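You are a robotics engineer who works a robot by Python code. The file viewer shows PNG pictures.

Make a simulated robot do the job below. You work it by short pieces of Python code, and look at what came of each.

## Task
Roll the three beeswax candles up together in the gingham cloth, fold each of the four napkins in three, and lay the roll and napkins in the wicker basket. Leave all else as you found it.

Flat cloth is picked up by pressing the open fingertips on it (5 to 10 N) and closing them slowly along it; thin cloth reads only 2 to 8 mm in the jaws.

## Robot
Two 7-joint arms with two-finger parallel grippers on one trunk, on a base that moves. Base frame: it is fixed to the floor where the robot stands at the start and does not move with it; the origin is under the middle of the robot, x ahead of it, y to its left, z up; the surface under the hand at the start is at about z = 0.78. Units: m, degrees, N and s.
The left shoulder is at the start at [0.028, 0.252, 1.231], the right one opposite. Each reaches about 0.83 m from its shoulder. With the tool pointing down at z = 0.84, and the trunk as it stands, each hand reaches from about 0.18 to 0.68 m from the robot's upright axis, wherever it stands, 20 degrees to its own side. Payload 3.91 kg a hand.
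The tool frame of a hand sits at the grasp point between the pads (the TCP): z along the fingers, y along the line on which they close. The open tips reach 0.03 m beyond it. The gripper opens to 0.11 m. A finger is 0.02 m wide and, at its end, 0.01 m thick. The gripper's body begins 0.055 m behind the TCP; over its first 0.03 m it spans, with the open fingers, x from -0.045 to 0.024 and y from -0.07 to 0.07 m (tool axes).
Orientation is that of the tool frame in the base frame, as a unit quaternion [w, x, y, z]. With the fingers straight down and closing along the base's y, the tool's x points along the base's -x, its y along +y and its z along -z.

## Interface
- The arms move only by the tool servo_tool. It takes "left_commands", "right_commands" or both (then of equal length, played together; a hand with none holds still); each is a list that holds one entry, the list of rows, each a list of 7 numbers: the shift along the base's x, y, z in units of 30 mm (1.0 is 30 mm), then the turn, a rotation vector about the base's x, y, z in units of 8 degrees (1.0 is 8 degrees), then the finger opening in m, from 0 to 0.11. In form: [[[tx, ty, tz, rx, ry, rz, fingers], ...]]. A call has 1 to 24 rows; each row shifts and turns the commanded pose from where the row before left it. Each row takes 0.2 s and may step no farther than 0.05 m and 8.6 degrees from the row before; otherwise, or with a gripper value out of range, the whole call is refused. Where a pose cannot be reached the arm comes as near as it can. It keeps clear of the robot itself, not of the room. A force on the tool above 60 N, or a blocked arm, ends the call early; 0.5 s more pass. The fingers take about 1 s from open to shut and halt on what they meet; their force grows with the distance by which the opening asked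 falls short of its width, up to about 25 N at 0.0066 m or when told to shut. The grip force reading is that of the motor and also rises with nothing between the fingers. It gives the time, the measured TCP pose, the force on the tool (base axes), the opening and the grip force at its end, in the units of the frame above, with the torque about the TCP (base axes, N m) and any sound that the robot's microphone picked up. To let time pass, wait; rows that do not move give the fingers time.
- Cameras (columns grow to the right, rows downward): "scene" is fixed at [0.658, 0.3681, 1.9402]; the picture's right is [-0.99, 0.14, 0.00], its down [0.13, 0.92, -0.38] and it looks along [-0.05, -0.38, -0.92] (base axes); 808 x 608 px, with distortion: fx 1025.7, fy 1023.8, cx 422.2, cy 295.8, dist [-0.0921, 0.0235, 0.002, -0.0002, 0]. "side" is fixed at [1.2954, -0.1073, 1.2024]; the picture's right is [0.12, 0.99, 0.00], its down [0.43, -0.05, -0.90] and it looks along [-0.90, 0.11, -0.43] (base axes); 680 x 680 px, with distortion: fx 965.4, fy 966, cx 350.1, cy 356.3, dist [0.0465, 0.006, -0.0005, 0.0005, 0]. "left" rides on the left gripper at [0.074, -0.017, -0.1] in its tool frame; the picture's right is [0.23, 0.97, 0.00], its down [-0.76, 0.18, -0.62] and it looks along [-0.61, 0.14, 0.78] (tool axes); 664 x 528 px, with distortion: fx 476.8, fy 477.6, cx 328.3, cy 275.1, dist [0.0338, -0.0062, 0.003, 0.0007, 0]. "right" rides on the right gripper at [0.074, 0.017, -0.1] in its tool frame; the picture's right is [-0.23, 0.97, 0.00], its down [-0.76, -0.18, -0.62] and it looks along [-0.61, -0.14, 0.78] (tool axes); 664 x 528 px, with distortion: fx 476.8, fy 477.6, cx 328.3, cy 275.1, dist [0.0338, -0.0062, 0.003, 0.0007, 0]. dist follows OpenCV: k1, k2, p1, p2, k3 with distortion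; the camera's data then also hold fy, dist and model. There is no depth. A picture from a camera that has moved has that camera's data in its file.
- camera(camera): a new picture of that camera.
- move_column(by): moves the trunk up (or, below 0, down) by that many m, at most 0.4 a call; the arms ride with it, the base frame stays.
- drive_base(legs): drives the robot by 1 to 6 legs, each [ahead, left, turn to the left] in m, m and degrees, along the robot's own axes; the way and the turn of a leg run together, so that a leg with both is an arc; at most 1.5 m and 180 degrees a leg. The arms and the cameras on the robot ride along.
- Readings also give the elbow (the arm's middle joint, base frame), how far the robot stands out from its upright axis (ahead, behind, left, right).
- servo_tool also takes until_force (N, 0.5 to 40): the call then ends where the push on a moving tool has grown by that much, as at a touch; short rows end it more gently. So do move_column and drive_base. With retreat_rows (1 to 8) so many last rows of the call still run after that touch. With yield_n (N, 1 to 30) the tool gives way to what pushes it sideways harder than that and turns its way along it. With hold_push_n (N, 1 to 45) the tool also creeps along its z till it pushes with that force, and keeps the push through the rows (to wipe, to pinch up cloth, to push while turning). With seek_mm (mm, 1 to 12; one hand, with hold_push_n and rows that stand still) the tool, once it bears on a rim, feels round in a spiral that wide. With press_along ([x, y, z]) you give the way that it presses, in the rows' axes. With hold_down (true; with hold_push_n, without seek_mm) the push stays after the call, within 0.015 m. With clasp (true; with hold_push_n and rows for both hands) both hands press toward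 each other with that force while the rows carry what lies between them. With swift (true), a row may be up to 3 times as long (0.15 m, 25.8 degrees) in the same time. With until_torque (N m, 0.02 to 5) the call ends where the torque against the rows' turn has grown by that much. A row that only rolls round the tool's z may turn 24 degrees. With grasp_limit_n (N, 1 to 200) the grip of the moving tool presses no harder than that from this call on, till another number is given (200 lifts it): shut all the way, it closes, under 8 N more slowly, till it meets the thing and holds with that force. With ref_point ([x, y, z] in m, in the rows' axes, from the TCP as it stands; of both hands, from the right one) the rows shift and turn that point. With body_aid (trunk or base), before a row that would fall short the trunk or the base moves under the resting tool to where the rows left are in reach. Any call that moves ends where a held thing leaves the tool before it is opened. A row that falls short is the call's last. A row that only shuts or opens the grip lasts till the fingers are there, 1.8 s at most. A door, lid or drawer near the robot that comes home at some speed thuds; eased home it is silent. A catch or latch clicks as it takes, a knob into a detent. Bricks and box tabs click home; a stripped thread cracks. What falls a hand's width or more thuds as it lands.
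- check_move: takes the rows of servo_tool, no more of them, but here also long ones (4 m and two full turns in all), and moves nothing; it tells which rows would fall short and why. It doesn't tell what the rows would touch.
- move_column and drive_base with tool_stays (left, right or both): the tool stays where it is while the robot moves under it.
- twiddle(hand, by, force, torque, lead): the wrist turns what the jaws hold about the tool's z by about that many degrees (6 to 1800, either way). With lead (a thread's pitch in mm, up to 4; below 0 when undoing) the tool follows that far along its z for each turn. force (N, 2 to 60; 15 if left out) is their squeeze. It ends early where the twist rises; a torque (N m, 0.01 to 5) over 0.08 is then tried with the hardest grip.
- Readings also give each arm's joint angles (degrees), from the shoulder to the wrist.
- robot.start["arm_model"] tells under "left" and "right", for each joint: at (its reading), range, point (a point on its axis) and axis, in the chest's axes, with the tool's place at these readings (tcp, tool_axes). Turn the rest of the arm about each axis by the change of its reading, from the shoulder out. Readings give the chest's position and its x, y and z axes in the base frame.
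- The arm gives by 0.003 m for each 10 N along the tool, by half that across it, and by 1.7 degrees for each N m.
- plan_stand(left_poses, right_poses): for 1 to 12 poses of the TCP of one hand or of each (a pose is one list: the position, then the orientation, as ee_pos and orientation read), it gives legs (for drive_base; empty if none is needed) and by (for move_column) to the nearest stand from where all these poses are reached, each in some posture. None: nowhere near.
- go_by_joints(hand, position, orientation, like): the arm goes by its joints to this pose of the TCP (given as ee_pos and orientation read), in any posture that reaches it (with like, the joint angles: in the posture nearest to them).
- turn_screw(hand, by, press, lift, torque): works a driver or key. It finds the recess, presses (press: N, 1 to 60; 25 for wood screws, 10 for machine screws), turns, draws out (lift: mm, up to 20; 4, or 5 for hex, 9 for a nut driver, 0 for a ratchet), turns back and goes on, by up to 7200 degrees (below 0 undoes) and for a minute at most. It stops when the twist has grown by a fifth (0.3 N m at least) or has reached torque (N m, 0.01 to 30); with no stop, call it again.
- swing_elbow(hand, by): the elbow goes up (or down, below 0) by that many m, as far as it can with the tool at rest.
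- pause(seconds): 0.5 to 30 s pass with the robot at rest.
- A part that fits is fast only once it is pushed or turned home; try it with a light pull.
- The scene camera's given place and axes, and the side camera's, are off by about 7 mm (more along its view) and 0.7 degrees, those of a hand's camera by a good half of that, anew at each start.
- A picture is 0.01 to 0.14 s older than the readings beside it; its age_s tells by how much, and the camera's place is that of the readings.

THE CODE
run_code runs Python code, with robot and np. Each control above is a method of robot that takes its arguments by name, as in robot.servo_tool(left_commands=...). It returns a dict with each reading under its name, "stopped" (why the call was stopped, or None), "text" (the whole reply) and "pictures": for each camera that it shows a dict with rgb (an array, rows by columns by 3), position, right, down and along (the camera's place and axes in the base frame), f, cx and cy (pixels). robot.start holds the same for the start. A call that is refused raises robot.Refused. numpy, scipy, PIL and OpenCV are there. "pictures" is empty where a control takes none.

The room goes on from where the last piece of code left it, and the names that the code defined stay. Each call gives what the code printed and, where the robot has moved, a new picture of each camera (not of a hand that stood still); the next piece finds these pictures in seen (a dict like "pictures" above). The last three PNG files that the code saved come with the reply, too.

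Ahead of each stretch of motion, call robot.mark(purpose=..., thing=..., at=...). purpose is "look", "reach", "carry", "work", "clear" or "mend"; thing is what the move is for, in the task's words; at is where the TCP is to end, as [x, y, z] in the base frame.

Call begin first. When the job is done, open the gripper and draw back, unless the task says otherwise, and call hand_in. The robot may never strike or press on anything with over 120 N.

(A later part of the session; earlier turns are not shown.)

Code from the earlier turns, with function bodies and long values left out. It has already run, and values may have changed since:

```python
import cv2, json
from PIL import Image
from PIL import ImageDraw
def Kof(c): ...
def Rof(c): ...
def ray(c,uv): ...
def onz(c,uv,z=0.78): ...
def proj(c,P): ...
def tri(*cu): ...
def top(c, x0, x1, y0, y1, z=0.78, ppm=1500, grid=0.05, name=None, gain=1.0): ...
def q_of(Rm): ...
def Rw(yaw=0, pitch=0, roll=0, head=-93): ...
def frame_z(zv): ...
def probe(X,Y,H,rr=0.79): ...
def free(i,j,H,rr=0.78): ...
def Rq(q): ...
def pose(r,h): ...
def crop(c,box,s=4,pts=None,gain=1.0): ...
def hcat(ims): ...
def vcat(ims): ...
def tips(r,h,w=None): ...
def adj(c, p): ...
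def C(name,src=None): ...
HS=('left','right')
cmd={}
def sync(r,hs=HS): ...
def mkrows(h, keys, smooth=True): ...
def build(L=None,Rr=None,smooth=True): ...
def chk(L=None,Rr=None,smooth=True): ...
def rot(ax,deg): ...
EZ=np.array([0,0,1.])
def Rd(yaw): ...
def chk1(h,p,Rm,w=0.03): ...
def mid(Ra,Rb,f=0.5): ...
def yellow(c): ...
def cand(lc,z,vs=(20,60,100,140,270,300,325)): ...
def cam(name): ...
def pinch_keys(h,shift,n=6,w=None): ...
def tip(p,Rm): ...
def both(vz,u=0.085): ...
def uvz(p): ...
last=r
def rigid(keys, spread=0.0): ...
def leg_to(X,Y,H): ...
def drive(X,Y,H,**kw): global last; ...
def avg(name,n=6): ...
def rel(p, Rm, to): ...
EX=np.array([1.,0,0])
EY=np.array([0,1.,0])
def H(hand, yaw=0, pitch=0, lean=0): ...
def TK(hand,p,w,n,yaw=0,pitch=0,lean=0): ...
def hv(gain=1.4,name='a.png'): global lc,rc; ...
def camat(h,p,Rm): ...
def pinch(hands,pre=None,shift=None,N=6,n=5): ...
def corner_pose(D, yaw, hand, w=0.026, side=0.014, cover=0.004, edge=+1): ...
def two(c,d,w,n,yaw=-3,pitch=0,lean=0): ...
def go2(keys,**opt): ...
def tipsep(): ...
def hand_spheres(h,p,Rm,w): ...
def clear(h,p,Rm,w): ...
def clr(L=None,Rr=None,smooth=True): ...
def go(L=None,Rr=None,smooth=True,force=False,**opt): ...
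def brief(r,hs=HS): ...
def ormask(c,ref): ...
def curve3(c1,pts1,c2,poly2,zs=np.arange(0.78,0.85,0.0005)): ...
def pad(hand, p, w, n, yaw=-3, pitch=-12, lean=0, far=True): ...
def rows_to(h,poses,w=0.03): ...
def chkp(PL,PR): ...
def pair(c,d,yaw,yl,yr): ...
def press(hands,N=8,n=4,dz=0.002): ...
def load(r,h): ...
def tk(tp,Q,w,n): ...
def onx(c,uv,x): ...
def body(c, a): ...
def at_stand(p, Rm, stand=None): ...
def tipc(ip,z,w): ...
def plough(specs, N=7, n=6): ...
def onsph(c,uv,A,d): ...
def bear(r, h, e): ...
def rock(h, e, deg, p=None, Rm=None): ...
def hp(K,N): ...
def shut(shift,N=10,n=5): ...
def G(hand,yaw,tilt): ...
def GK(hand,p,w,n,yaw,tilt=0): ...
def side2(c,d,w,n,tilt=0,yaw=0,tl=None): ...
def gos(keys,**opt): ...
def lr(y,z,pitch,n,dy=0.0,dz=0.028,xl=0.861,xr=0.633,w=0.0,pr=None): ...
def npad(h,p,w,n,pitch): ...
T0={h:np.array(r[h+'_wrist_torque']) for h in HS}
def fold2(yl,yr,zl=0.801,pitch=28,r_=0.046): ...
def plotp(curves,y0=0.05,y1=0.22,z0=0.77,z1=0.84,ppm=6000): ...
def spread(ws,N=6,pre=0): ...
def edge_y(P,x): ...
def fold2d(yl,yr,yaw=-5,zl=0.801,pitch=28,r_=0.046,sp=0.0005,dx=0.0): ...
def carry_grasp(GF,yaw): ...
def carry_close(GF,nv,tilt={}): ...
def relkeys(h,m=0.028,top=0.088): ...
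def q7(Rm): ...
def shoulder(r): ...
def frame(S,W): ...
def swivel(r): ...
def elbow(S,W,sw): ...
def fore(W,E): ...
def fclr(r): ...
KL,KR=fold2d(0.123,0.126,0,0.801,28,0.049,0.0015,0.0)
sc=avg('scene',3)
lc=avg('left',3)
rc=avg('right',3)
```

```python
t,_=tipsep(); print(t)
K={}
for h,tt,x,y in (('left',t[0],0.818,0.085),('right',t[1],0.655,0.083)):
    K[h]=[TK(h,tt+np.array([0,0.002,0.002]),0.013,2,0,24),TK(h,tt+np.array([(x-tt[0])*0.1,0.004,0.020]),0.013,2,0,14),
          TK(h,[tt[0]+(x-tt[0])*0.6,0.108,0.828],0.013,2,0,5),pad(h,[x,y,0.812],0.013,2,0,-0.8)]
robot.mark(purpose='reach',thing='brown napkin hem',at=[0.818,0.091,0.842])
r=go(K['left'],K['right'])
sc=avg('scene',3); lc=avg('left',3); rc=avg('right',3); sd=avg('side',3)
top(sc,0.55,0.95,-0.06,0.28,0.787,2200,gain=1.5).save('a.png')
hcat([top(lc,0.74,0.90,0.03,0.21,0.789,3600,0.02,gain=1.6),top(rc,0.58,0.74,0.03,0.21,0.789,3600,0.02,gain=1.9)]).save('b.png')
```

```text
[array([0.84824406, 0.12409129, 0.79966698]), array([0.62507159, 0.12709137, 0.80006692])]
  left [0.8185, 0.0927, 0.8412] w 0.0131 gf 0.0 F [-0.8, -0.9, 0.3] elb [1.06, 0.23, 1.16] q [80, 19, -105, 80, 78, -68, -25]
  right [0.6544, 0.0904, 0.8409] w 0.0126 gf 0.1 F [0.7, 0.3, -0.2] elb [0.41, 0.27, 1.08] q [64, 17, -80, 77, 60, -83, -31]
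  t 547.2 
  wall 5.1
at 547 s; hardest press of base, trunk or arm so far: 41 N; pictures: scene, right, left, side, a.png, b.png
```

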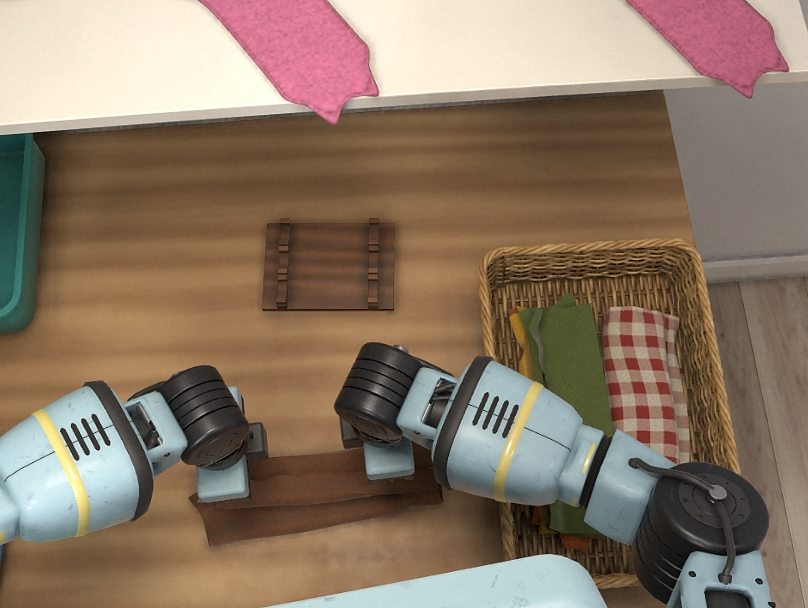

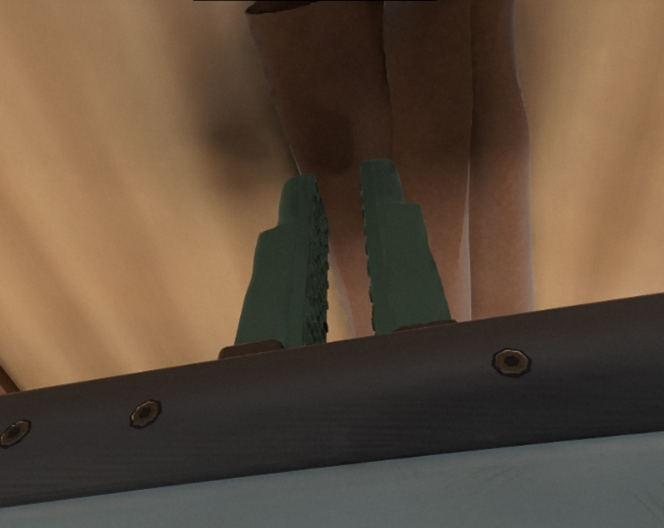

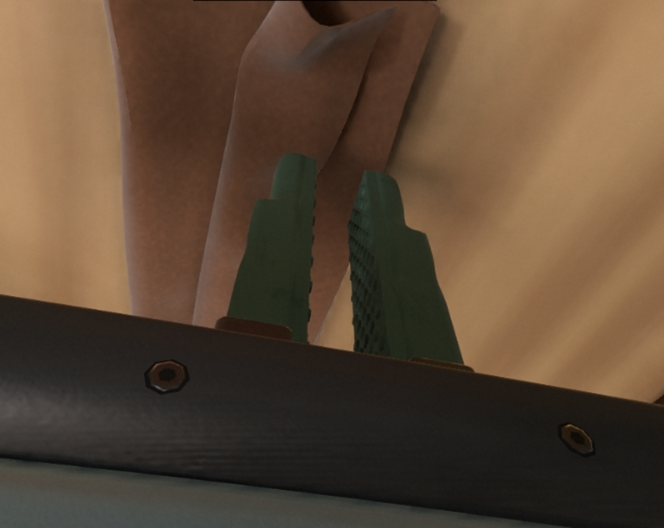

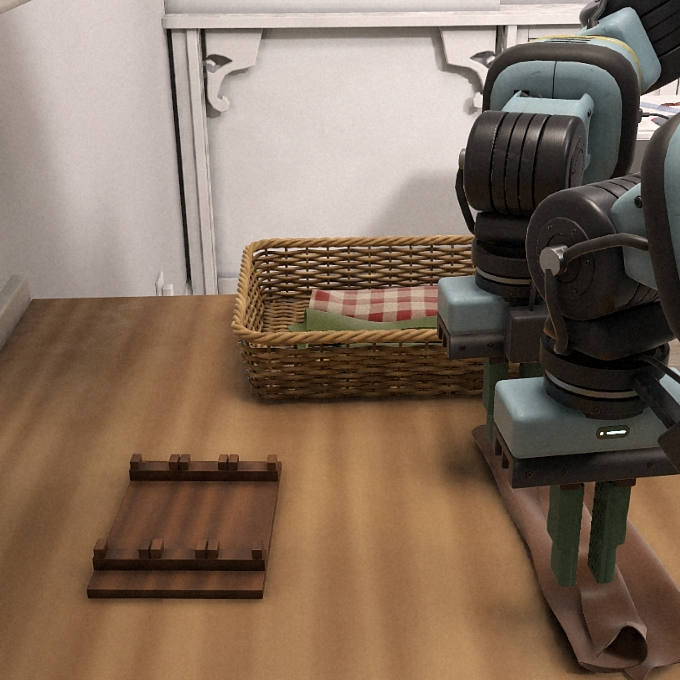

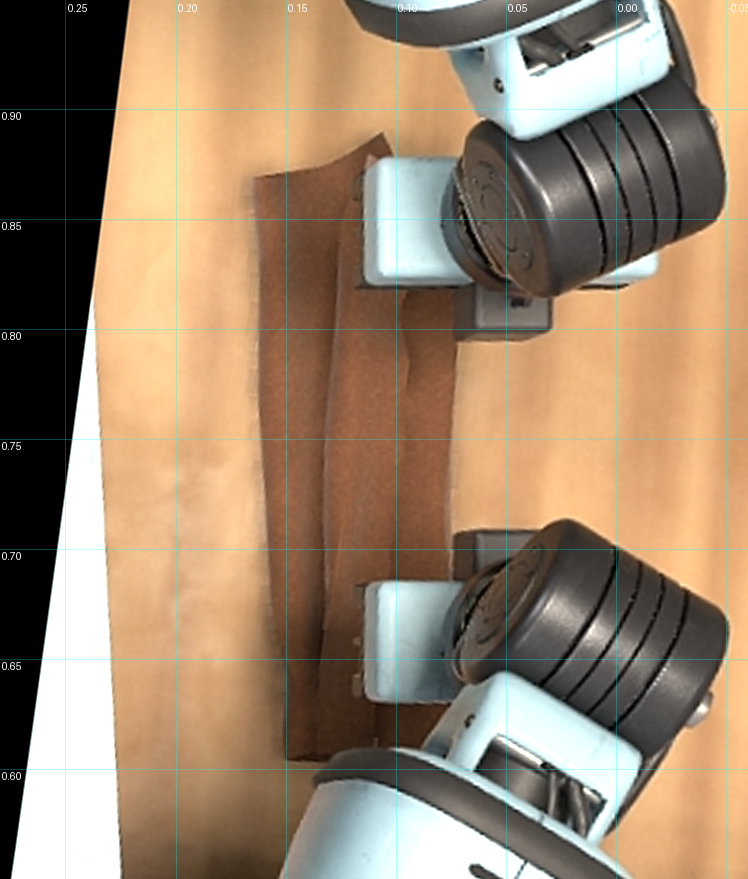

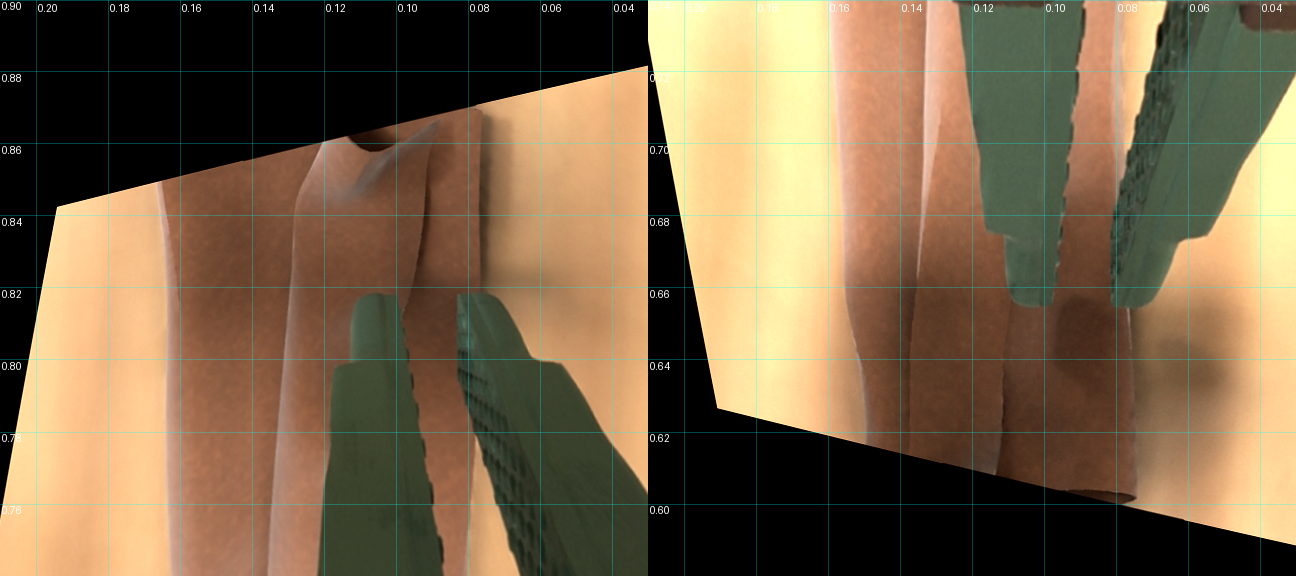

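```python
PP={'left':([0.818,0.0860],-3),'right':([0.655,0.0885],3)}
W0={'left':0.013,'right':0.021}
robot.mark(purpose='work',thing='brown napkin hem',at=[0.818,0.093,0.812])
r=go(*[[pad(h,[*PP[h][0],0.7865],W0[h],3,PP[h][1],-1.5)] for h in HS])
for h in HS: T0[h]=np.array(last[h+'_wrist_torque'])
r=press(HS,6,3)
for h in HS: print(h,bear(r,h,EY))
hv(1.8)
```

```text
off left [ 1.3  1.1 -2. ] 0.4
  off right [-1.3  1.1 -1.6] 0.5
  left [0.8196, 0.0928, 0.8147] w 0.0131 gf 0.1 F [-0.8, -0.9, 0.2] elb [1.06, 0.23, 1.14] q [77, 18, -105, 76, 77, -66, -30]
  right [0.6532, 0.0993, 0.8152] w 0.0187 gf 0.1 F [0.6, 0.1, 0.0] elb [0.41, 0.27, 1.07] q [62, 16, -81, 75, 59, -81, -34]
  t 548.5 
  wall 2.3
  left [0.8188, 0.0931, 0.8116] w 0.0129 gf 0.1 F [0.3, -1.9, 6.6] elb [1.05, 0.23, 1.14] q [76, 18, -105, 75, 77, -66, -30]
  right [0.6537, 0.0993, 0.811] w 0.0211 gf 0.0 F [-0.6, 2.1, 9.1] elb [0.41, 0.27, 1.07] q [62, 16, -82, 74, 59, -80, -35]
  t 549.3 
  wall 1.9
left F [ 0.3 -1.9  6.6] T [ 0.14 -0.12  0.01] load at dx,dy 0.0168 0.0298
right F [-0.6  2.1  9.1] T [-0.08  0.18 -0.02] load at dx,dy -0.0178 -0.0157
left 0.008636363636363636
right -0.01131868131868132
at 549 s; hardest press of base, trunk or arm so far: 41 N; pictures: scene, right, left, side, a.png
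```

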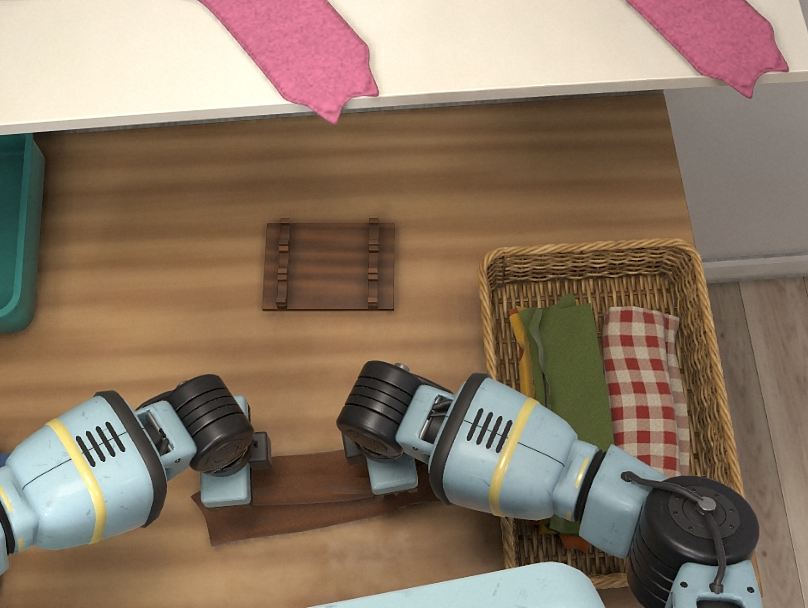

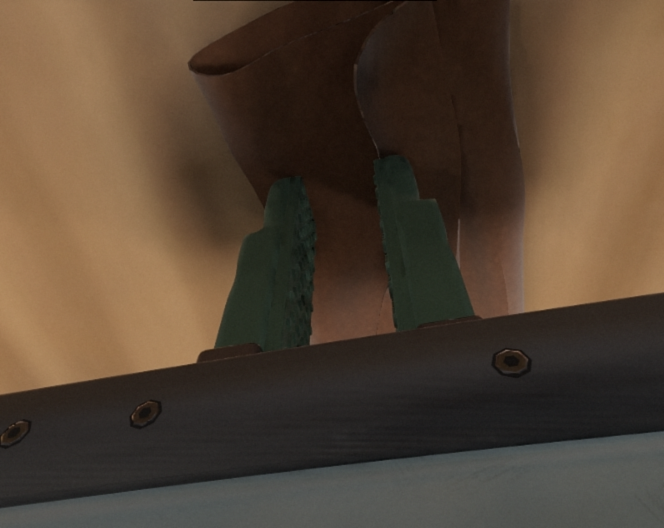

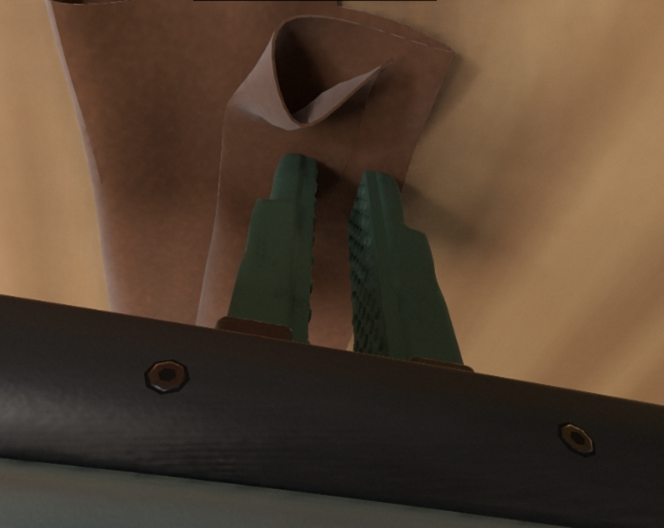

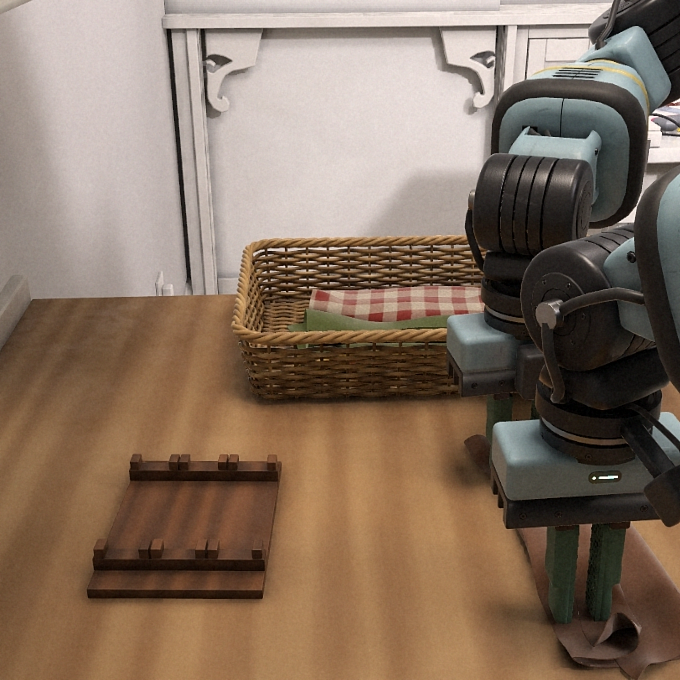

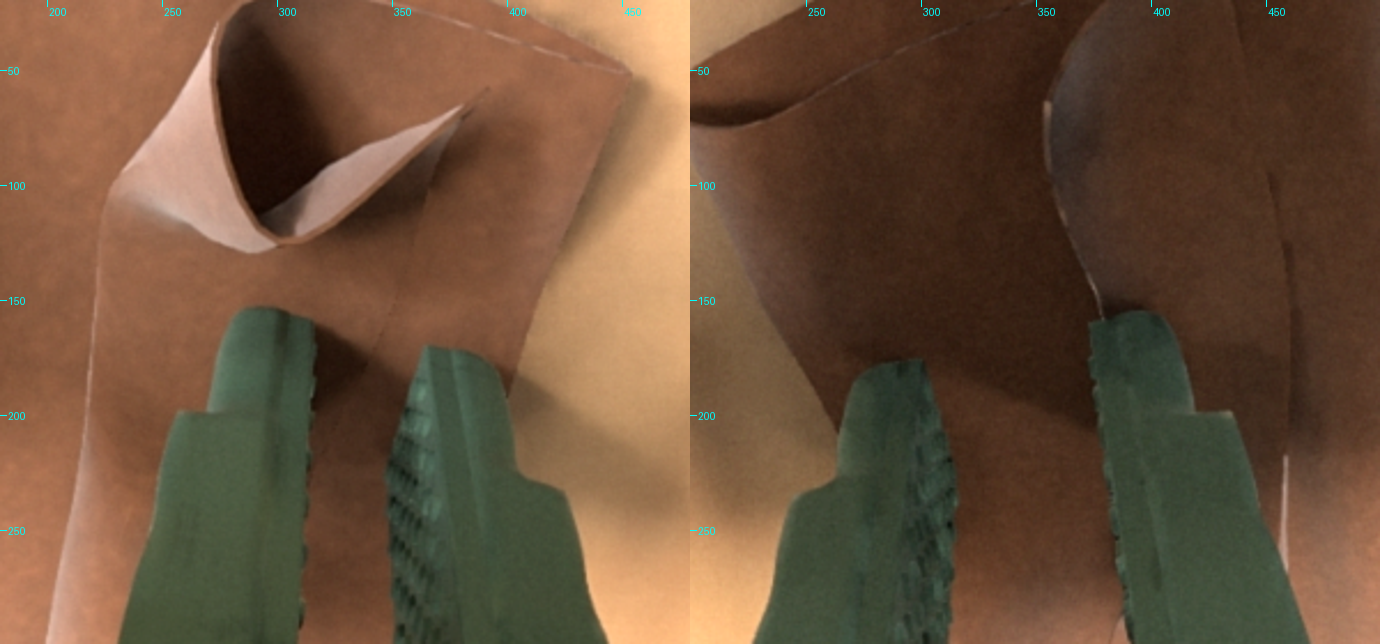

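```python
def spread2(WW,N=6):
    K={}
    for h in HS:
        p,Rm,w=cmd[h]; e=Rm[:,1]*np.sign(Rm[1,1]); z=(p+0.03*Rm[:,2]-e*w/2)[2]
        K[h]=[pad(h,[*PP[h][0],z],w_,n,PP[h][1],pt) for w_,pt,n in WW[h]]
    return hp(K,N)
robot.mark(purpose='work',thing='brown napkin hem',at=[0.820,0.124,0.812])
r=spread2({'left':[(0.017,-2.3,1),(0.030,-1.5,2),(0.053,-1.0,3),(0.076,-0.75,3)],'right':[(0.025,-1.0,1),(0.035,-0.7,2),(0.054,-0.45,3),(0.073,-0.35,3)]},6)
for h in HS: print(h,bear(r,h,EY))
sc=avg('scene',3); lc=avg('left',3); rc=avg('right',3); sd=avg('side',3)
top(sc,0.55,0.95,-0.06,0.28,0.787,2200,gain=1.5).save('a.png')
hcat([top(lc,0.74,0.90,0.03,0.21,0.786,3600,0.02,gain=1.6),top(rc,0.58,0.74,0.03,0.21,0.786,3600,0.02,gain=1.9)]).save('b.png')
```

```text
left [0.8192, 0.1217, 0.8113] w 0.0758 gf 0.1 F [-1.9, -3.3, 5.5] elb [1.07, 0.24, 1.14] q [76, 20, -106, 83, 73, -66, -23]
  right [0.6539, 0.1241, 0.8107] w 0.0736 gf 0.9 F [2.5, -0.2, 5.9] elb [0.39, 0.28, 1.07] q [60, 19, -82, 83, 56, -80, -30]
  t 551.7 
  wall 9.5
left 0.04527272727272726
right -0.0464406779661017
at 552 s; hardest press of base, trunk or arm so far: 41 N; pictures: scene, right, left, side, a.png, b.png
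```

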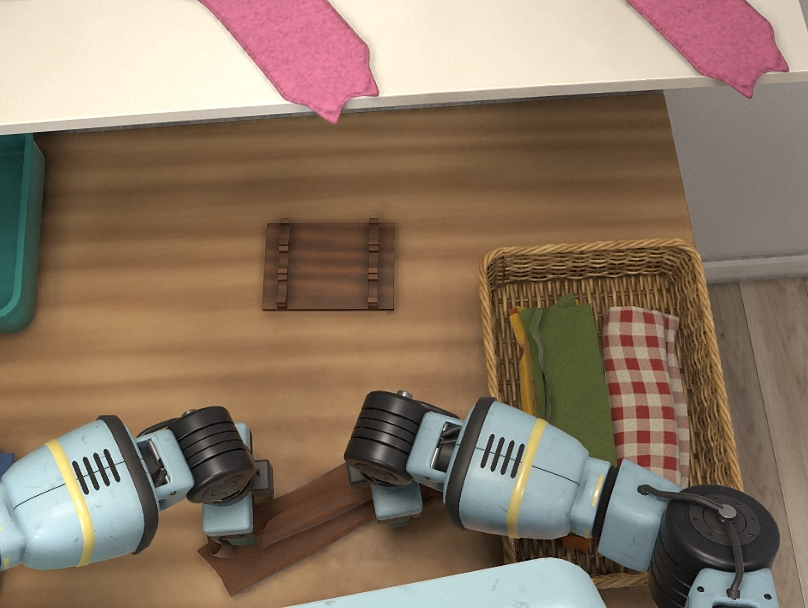

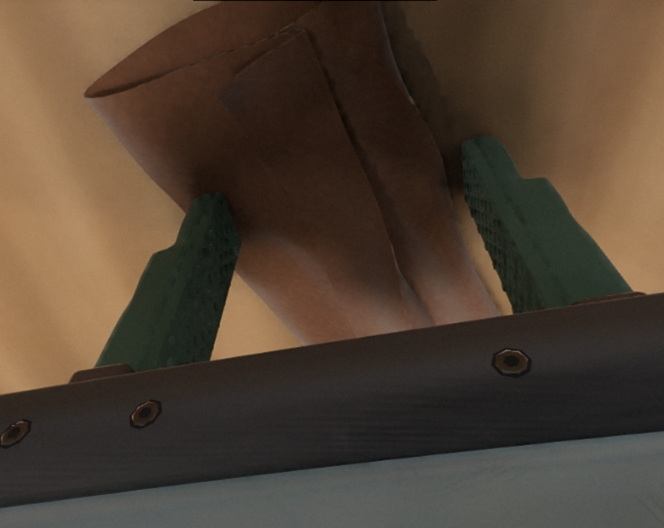

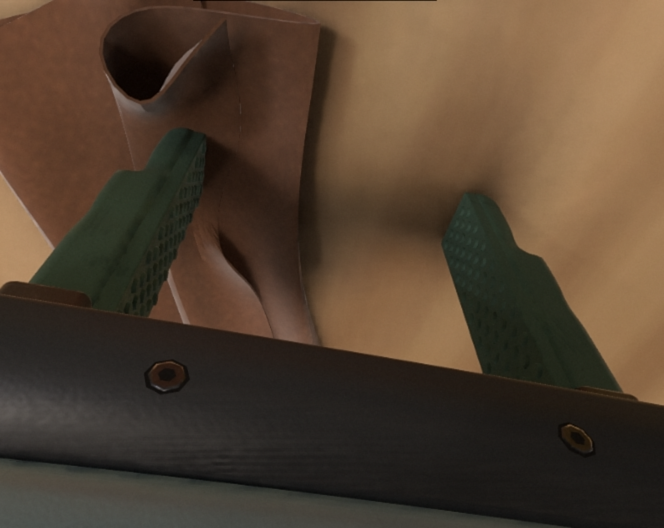

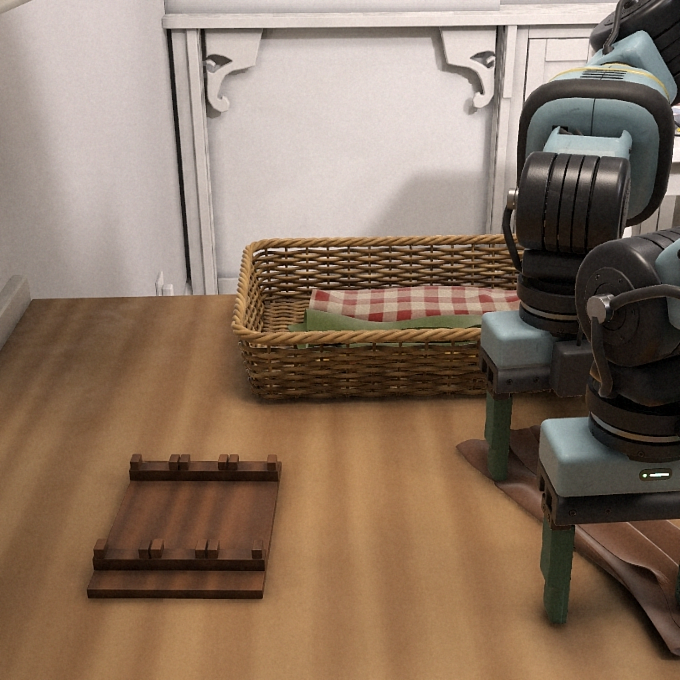

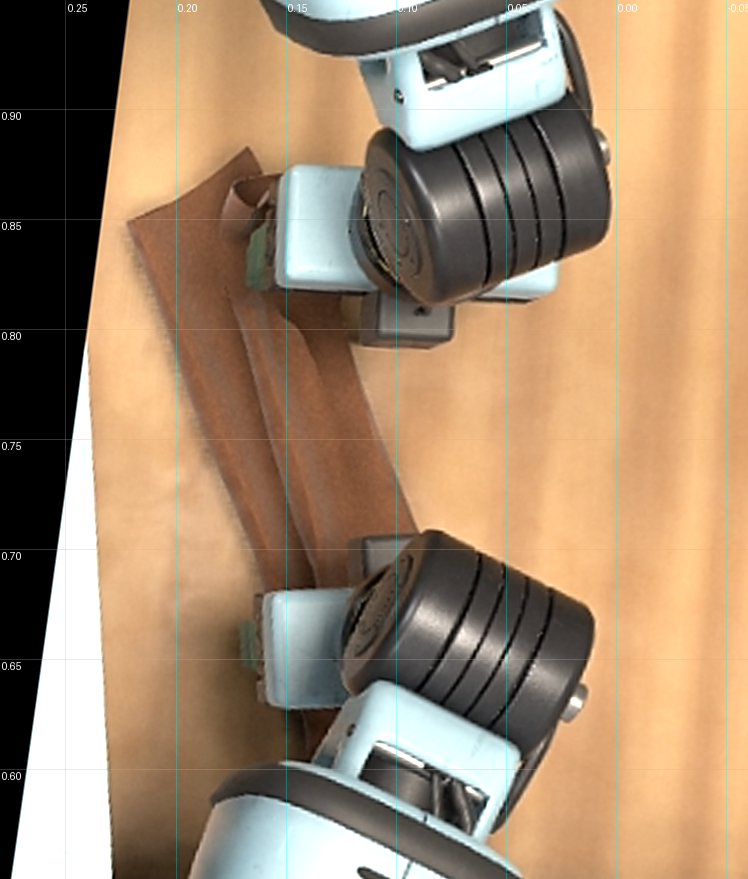

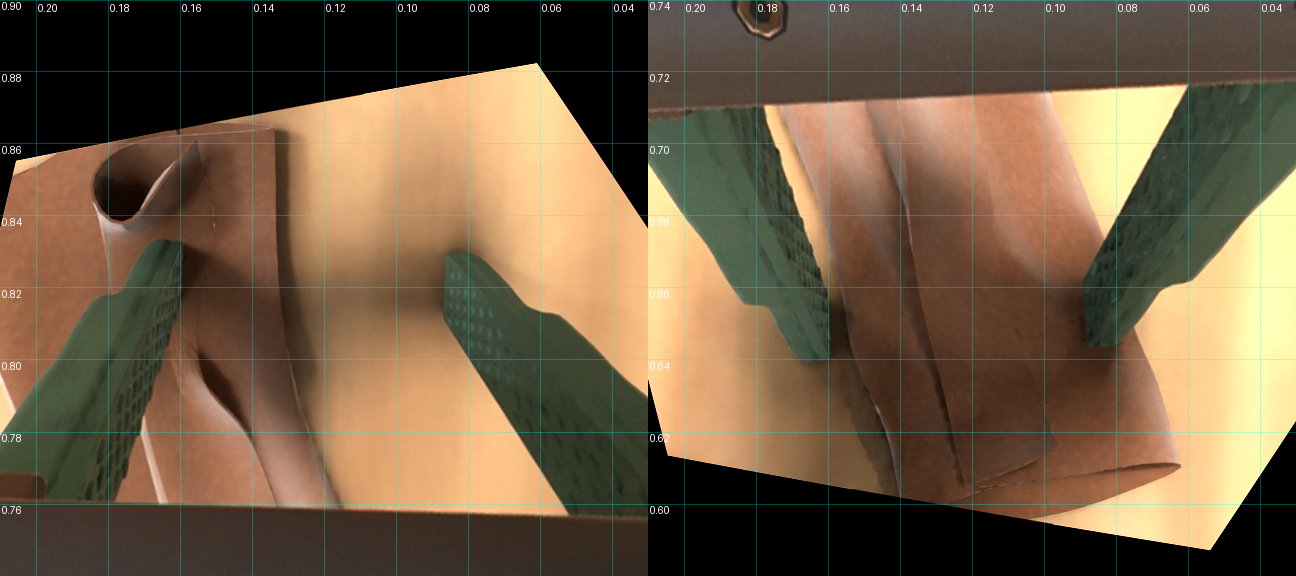

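```python
robot.mark(purpose='mend',thing='brown napkin hem',at=[0.791,0.140,0.840])
KL=[(cmd['left'][0]+0.016*EZ,None,0.072,2),pad('left',[0.806,0.112,0.812],0.035,2,7,-1),pad('left',[0.793,0.134,0.810],0.013,2,15,-1.5)]
KR=[(cmd['right'][0]+0.016*EZ,None,0.070,2),pad('right',[0.658,0.088,0.812],0.035,2,11,-1),pad('right',[0.660,0.089,0.810],0.013,2,18,-1)]
r=go(KL,KR)
sc=avg('scene',3); lc=avg('left',5); rc=avg('right',5); sd=avg('side',3)
top(sc,0.55,0.95,-0.06,0.28,0.787,2200,gain=1.5).save('a.png')
hcat([top(lc,0.72,0.88,0.07,0.25,0.787,3600,0.02,gain=1.6),top(rc,0.58,0.74,0.03,0.21,0.787,3600,0.02,gain=2.0)]).save('b.png')
```

```text
off right [-1.9  1.1 -0. ] 0.7
  left [0.7925, 0.1407, 0.8394] w 0.0126 gf 0.0 F [-0.8, -1.2, 0.1] elb [1.06, 0.23, 1.14] q [77, 19, -103, 89, 72, -71, 0]
  right [0.6563, 0.0958, 0.8401] w 0.0126 gf 0.0 F [0.4, 0.4, 0.1] elb [0.41, 0.26, 1.09] q [65, 17, -82, 78, 61, -83, -48]
  t 553.4 
  wall 4.1
at 553 s; hardest press of base, trunk or arm so far: 41 N; pictures: scene, right, left, side, a.png, b.png
```

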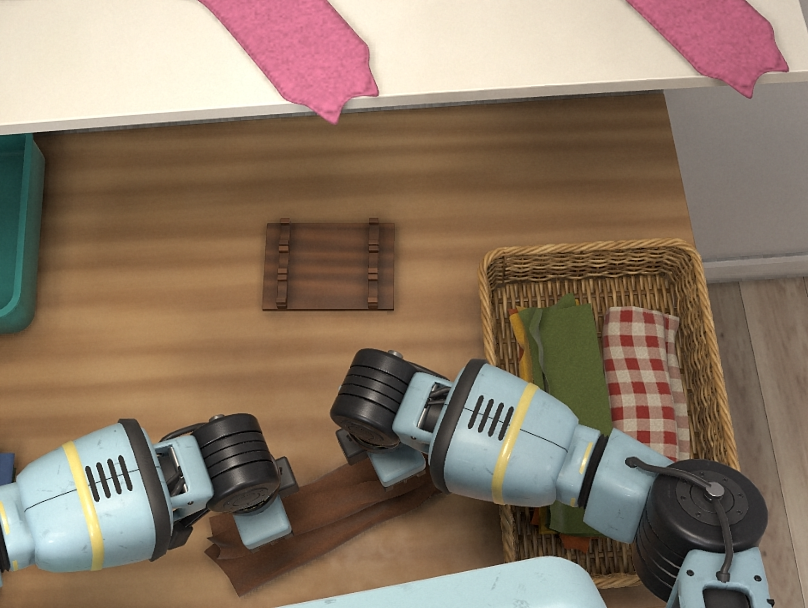

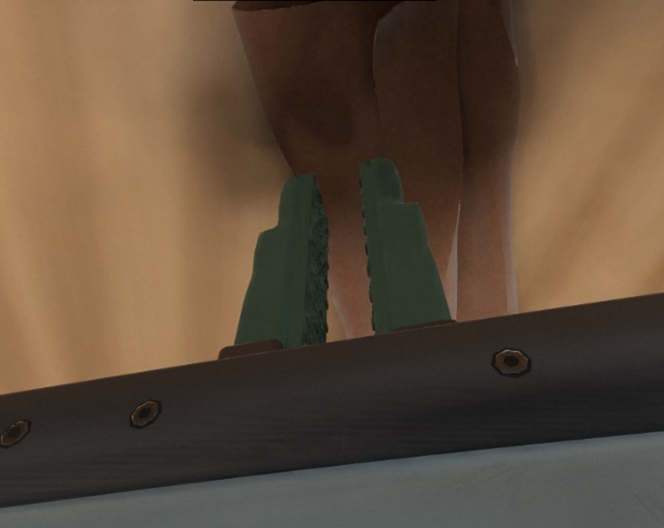

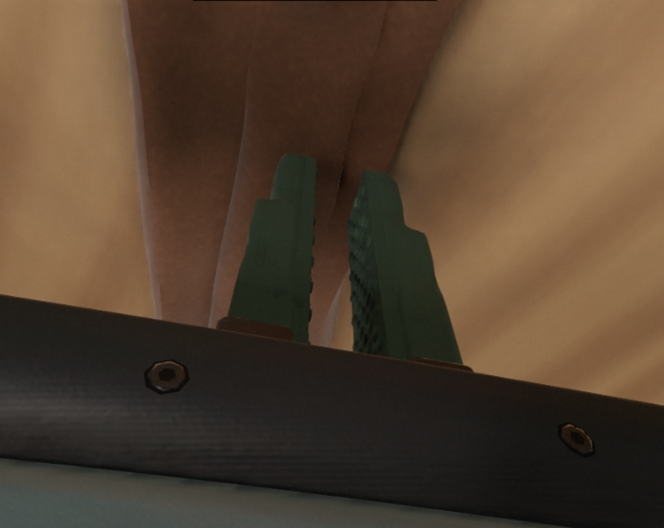

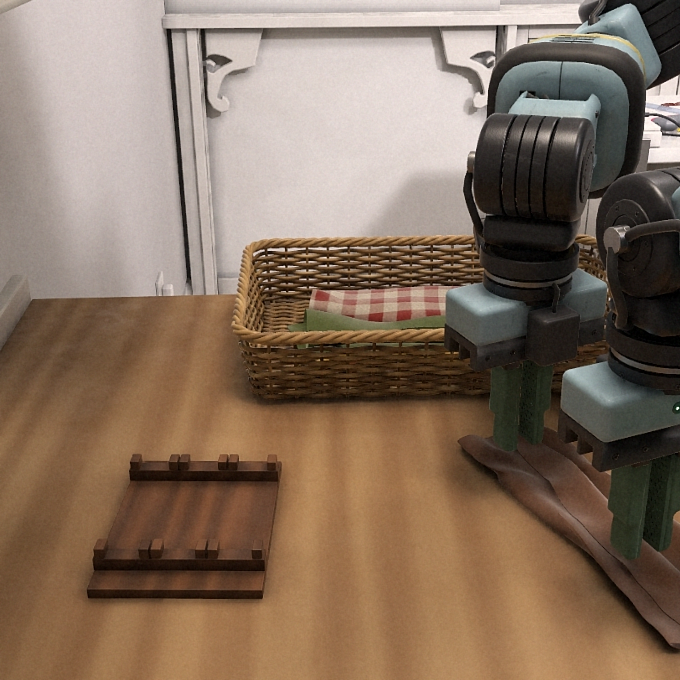

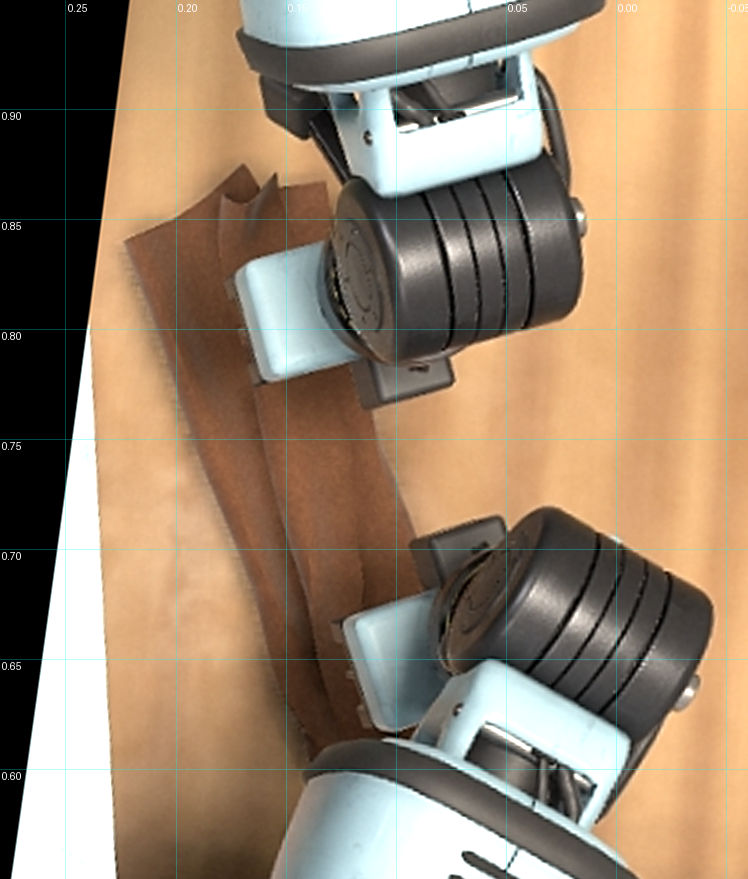

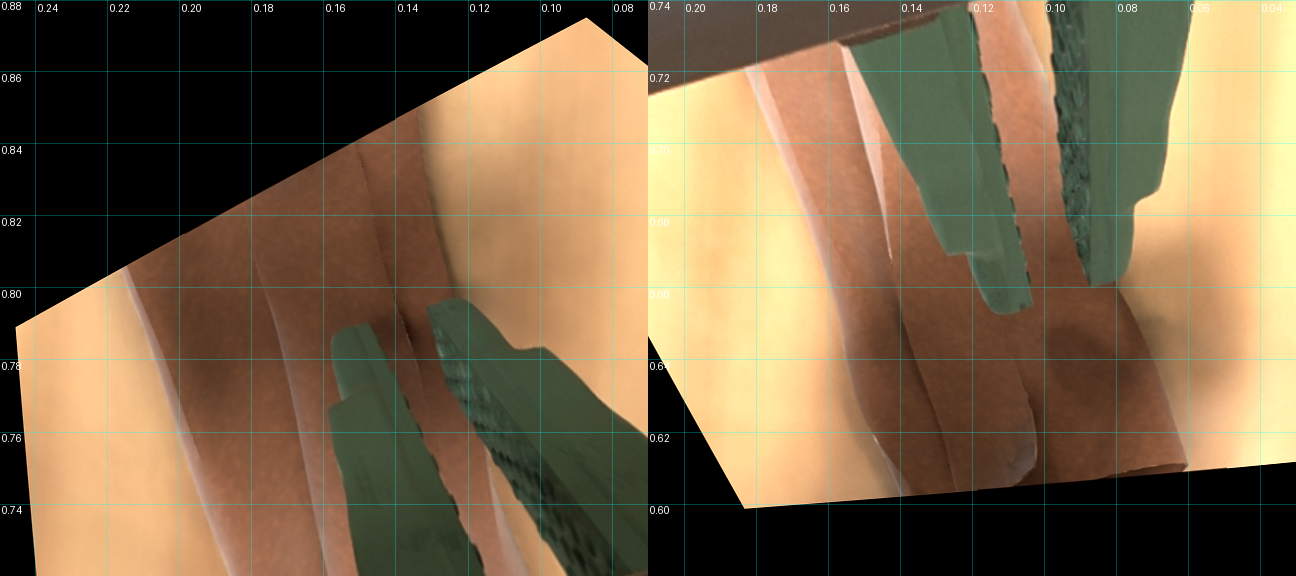

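```python
def strip(c,o,yaw,u0,u1,n0,n1,z=0.787,ppm=5000,lo=None,hi=None):
    uu=rot(EZ,yaw)@EX; nn=rot(EZ,yaw)@EY
    U=np.arange(u0,u1,1/ppm); N=np.arange(n0,n1,1/ppm)
    Ng,Ug=np.meshgrid(N,U,indexing='ij')
    P=np.array([o[0],o[1],z])+Ug[...,None]*uu+Ng[...,None]*nn
    uv=proj(c,P.reshape(-1,3)).reshape(len(N),len(U),2).astype(np.float32)
    im=cv2.remap(c['rgb'],uv[...,0],uv[...,1],cv2.INTER_CUBIC).astype(float)
    g=im[...,0]; b=cv2.GaussianBlur(g,(0,0),25); v=np.clip(128+(g/np.maximum(b,5)-1)*420,0,255)
    out=np.clip(0.5*v[...,None]+0.7*im,0,255).astype(np.uint8)
    I=Image.fromarray(out); D=ImageDraw.Draw(I,'RGBA')
    for n in np.arange(np.ceil(n0/0.01)*0.01,n1,0.01): y=(n-n0)*ppm; D.line([(0,y),(I.width,y)],fill=(0,255,255,45)); D.text((2,y),f'{n:.2f}',fill='white')
    for u in np.arange(np.ceil(u0/0.02)*0.02,u1,0.02): x=(u-u0)*ppm; D.line([(x,0),(x,I.height)],fill=(0,255,255,45)); D.text((x+2,2),f'{u:.2f}',fill='white')
    return I
O=(0.61,0.061); YW=17
sc=avg('scene',10); lc=avg('left',8); rc=avg('right',8); sd=avg('side',8)
strip(sc,O,YW,-0.01,0.29,-0.02,0.11,ppm=4500).save('a.png')
hcat([strip(rc,O,YW,-0.01,0.14,-0.02,0.11,ppm=4500),strip(lc,O,YW,0.12,0.27,-0.02,0.11,ppm=4500)]).save('b.png')
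crop(sd,(440,400,680,680),4,None,1.6).save('c.png')
```

```text
at 553 s; hardest press of base, trunk or arm so far: 41 N; pictures: a.png, b.png, c.png
```

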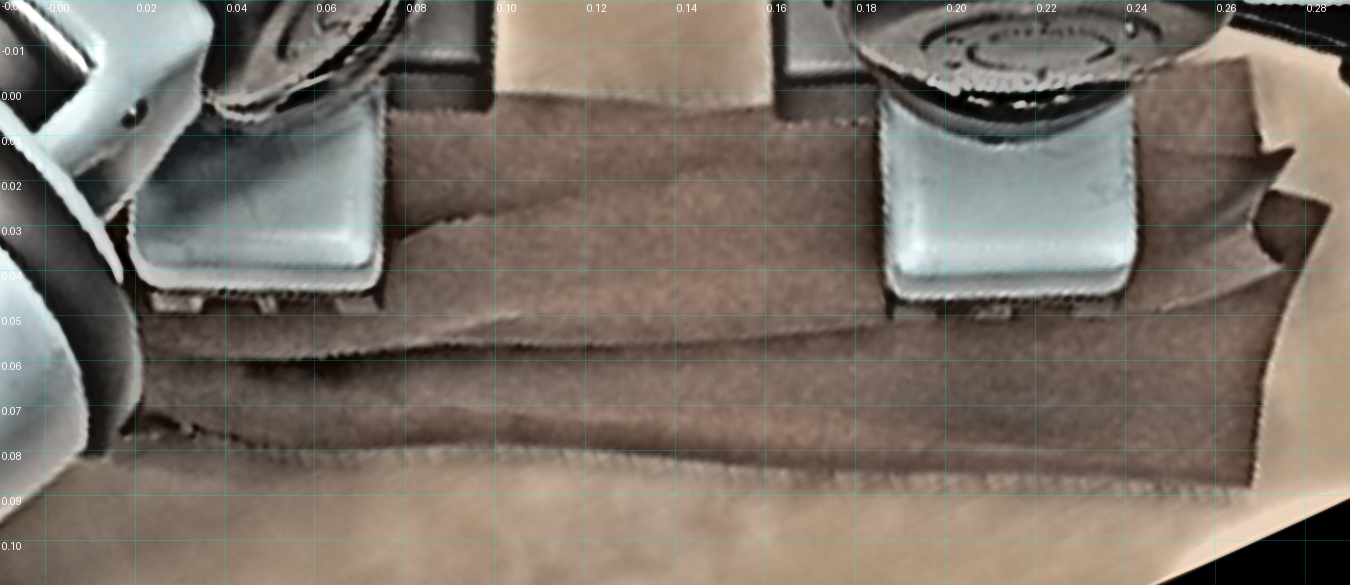

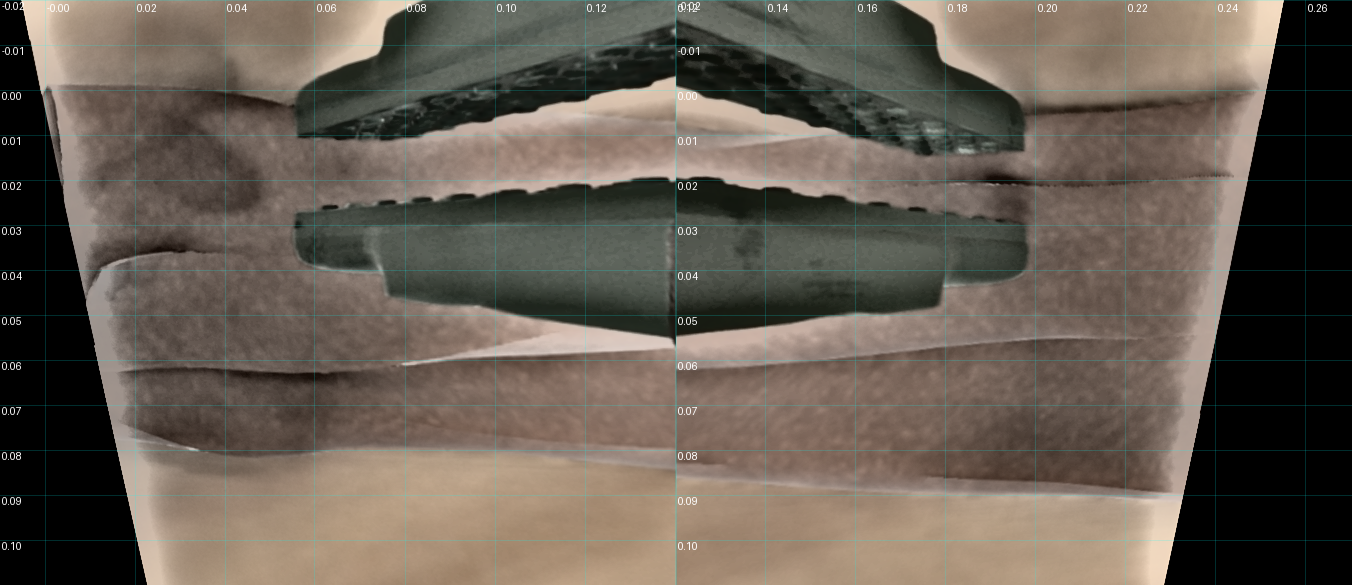

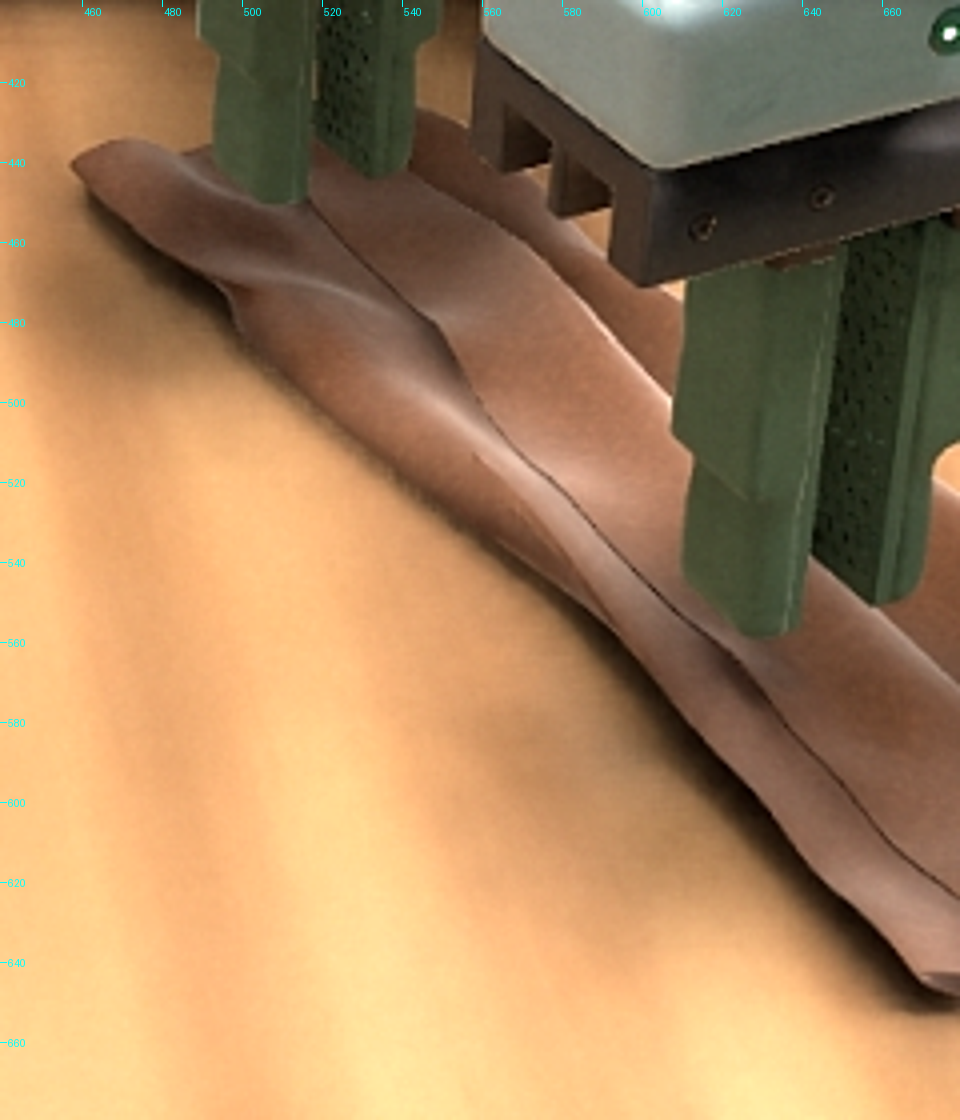

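```python
def SP(u_,n_): return (np.array([O[0],O[1],0])+u_*(rot(EZ,YW)@EX)+n_*(rot(EZ,YW)@EY))[:2].tolist()
PP={'left':(SP(0.222,0.0062),13),'right':(SP(0.048,0.009),19)}
W0={'left':0.0,'right':0.013}; print(PP)
robot.mark(purpose='mend',thing='brown napkin hem',at=[PP['left'][0][0],PP['left'][0][1],0.812])
r=go([pad('left',[*PP['left'][0],0.800],0.0,2,13,-2.0),pad('left',[*PP['left'][0],0.7865],0.0,2,13,-2.0)],[pad('right',[*PP['right'][0],0.800],0.013,2,19,-0.8),pad('right',[*PP['right'][0],0.7865],0.013,2,19,-0.8)])
for h in HS: T0[h]=np.array(last[h+'_wrist_torque'])
F0={h:np.array(last[h+'_contact_force']) for h in HS}
def bear2(r,h,e):
    F=np.array(r[h+'_contact_force'])-F0[h];T=np.array(r[h+'_wrist_torque'])-T0[h]
    d=np.array([-T[1]-0.03*F[0],T[0]-0.03*F[1],0])/max(F[2],.5); return round(float(d@e),4),F.round(1)
r=press(HS,7,3)
NV=rot(EZ,YW)@EY
for h in HS: print(h,bear2(r,h,NV))
lc=avg('left',4); rc=avg('right',4)
hcat([strip(rc,O,YW,-0.01,0.14,-0.02,0.11,0.784,ppm=4500),strip(lc,O,YW,0.14,0.29,-0.02,0.11,0.784,ppm=4500)]).save('b.png')
```

```text
{'left': ([0.8204869512545129, 0.1318356079354184], 13), 'right': ([0.653271282943721, 0.08364058463035867], 19)}
  off left [ 1.5  1.5 -1.4] 0.5
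  left [0.8222, 0.1323, 0.8151] w 0.0 gf 19.2 F [-0.9, -1.2, 0.0] elb [1.08, 0.24, 1.13] q [76, 22, -105, 86, 72, -68, -6]
  right [0.65, 0.0901, 0.8162] w 0.0128 gf 0.0 F [0.7, 0.2, -0.1] elb [0.41, 0.27, 1.08] q [64, 16, -83, 74, 60, -80, -51]
  t 554.6 
  wall 2.2
  left [0.8221, 0.1326, 0.811] w 0.0 gf 19.5 F [1.1, -1.8, 10.5] elb [1.08, 0.24, 1.13] q [75, 22, -105, 85, 72, -67, -6]
  right [0.6502, 0.0901, 0.8108] w 0.0126 gf 0.1 F [-0.7, -0.2, 8.0] elb [0.42, 0.27, 1.08] q [63, 16, -83, 72, 60, -79, -51]
  t 555.4 
  wall 2.4
left F [ 1.1 -1.8 10.5] T [ 0.17 -0.14  0.01] load at dx,dy 0.0102 0.0213
right F [-0.7 -0.2  8. ] T [-0.11  0.2  -0.01] load at dx,dy -0.0224 -0.013
left (0.0042, array([ 2. , -0.6, 10.5]))
right (-0.0056, array([-1.4, -0.4,  8.1]))
at 555 s; hardest press of base, trunk or arm so far: 41 N; pictures: scene, right, left, side, b.png
```

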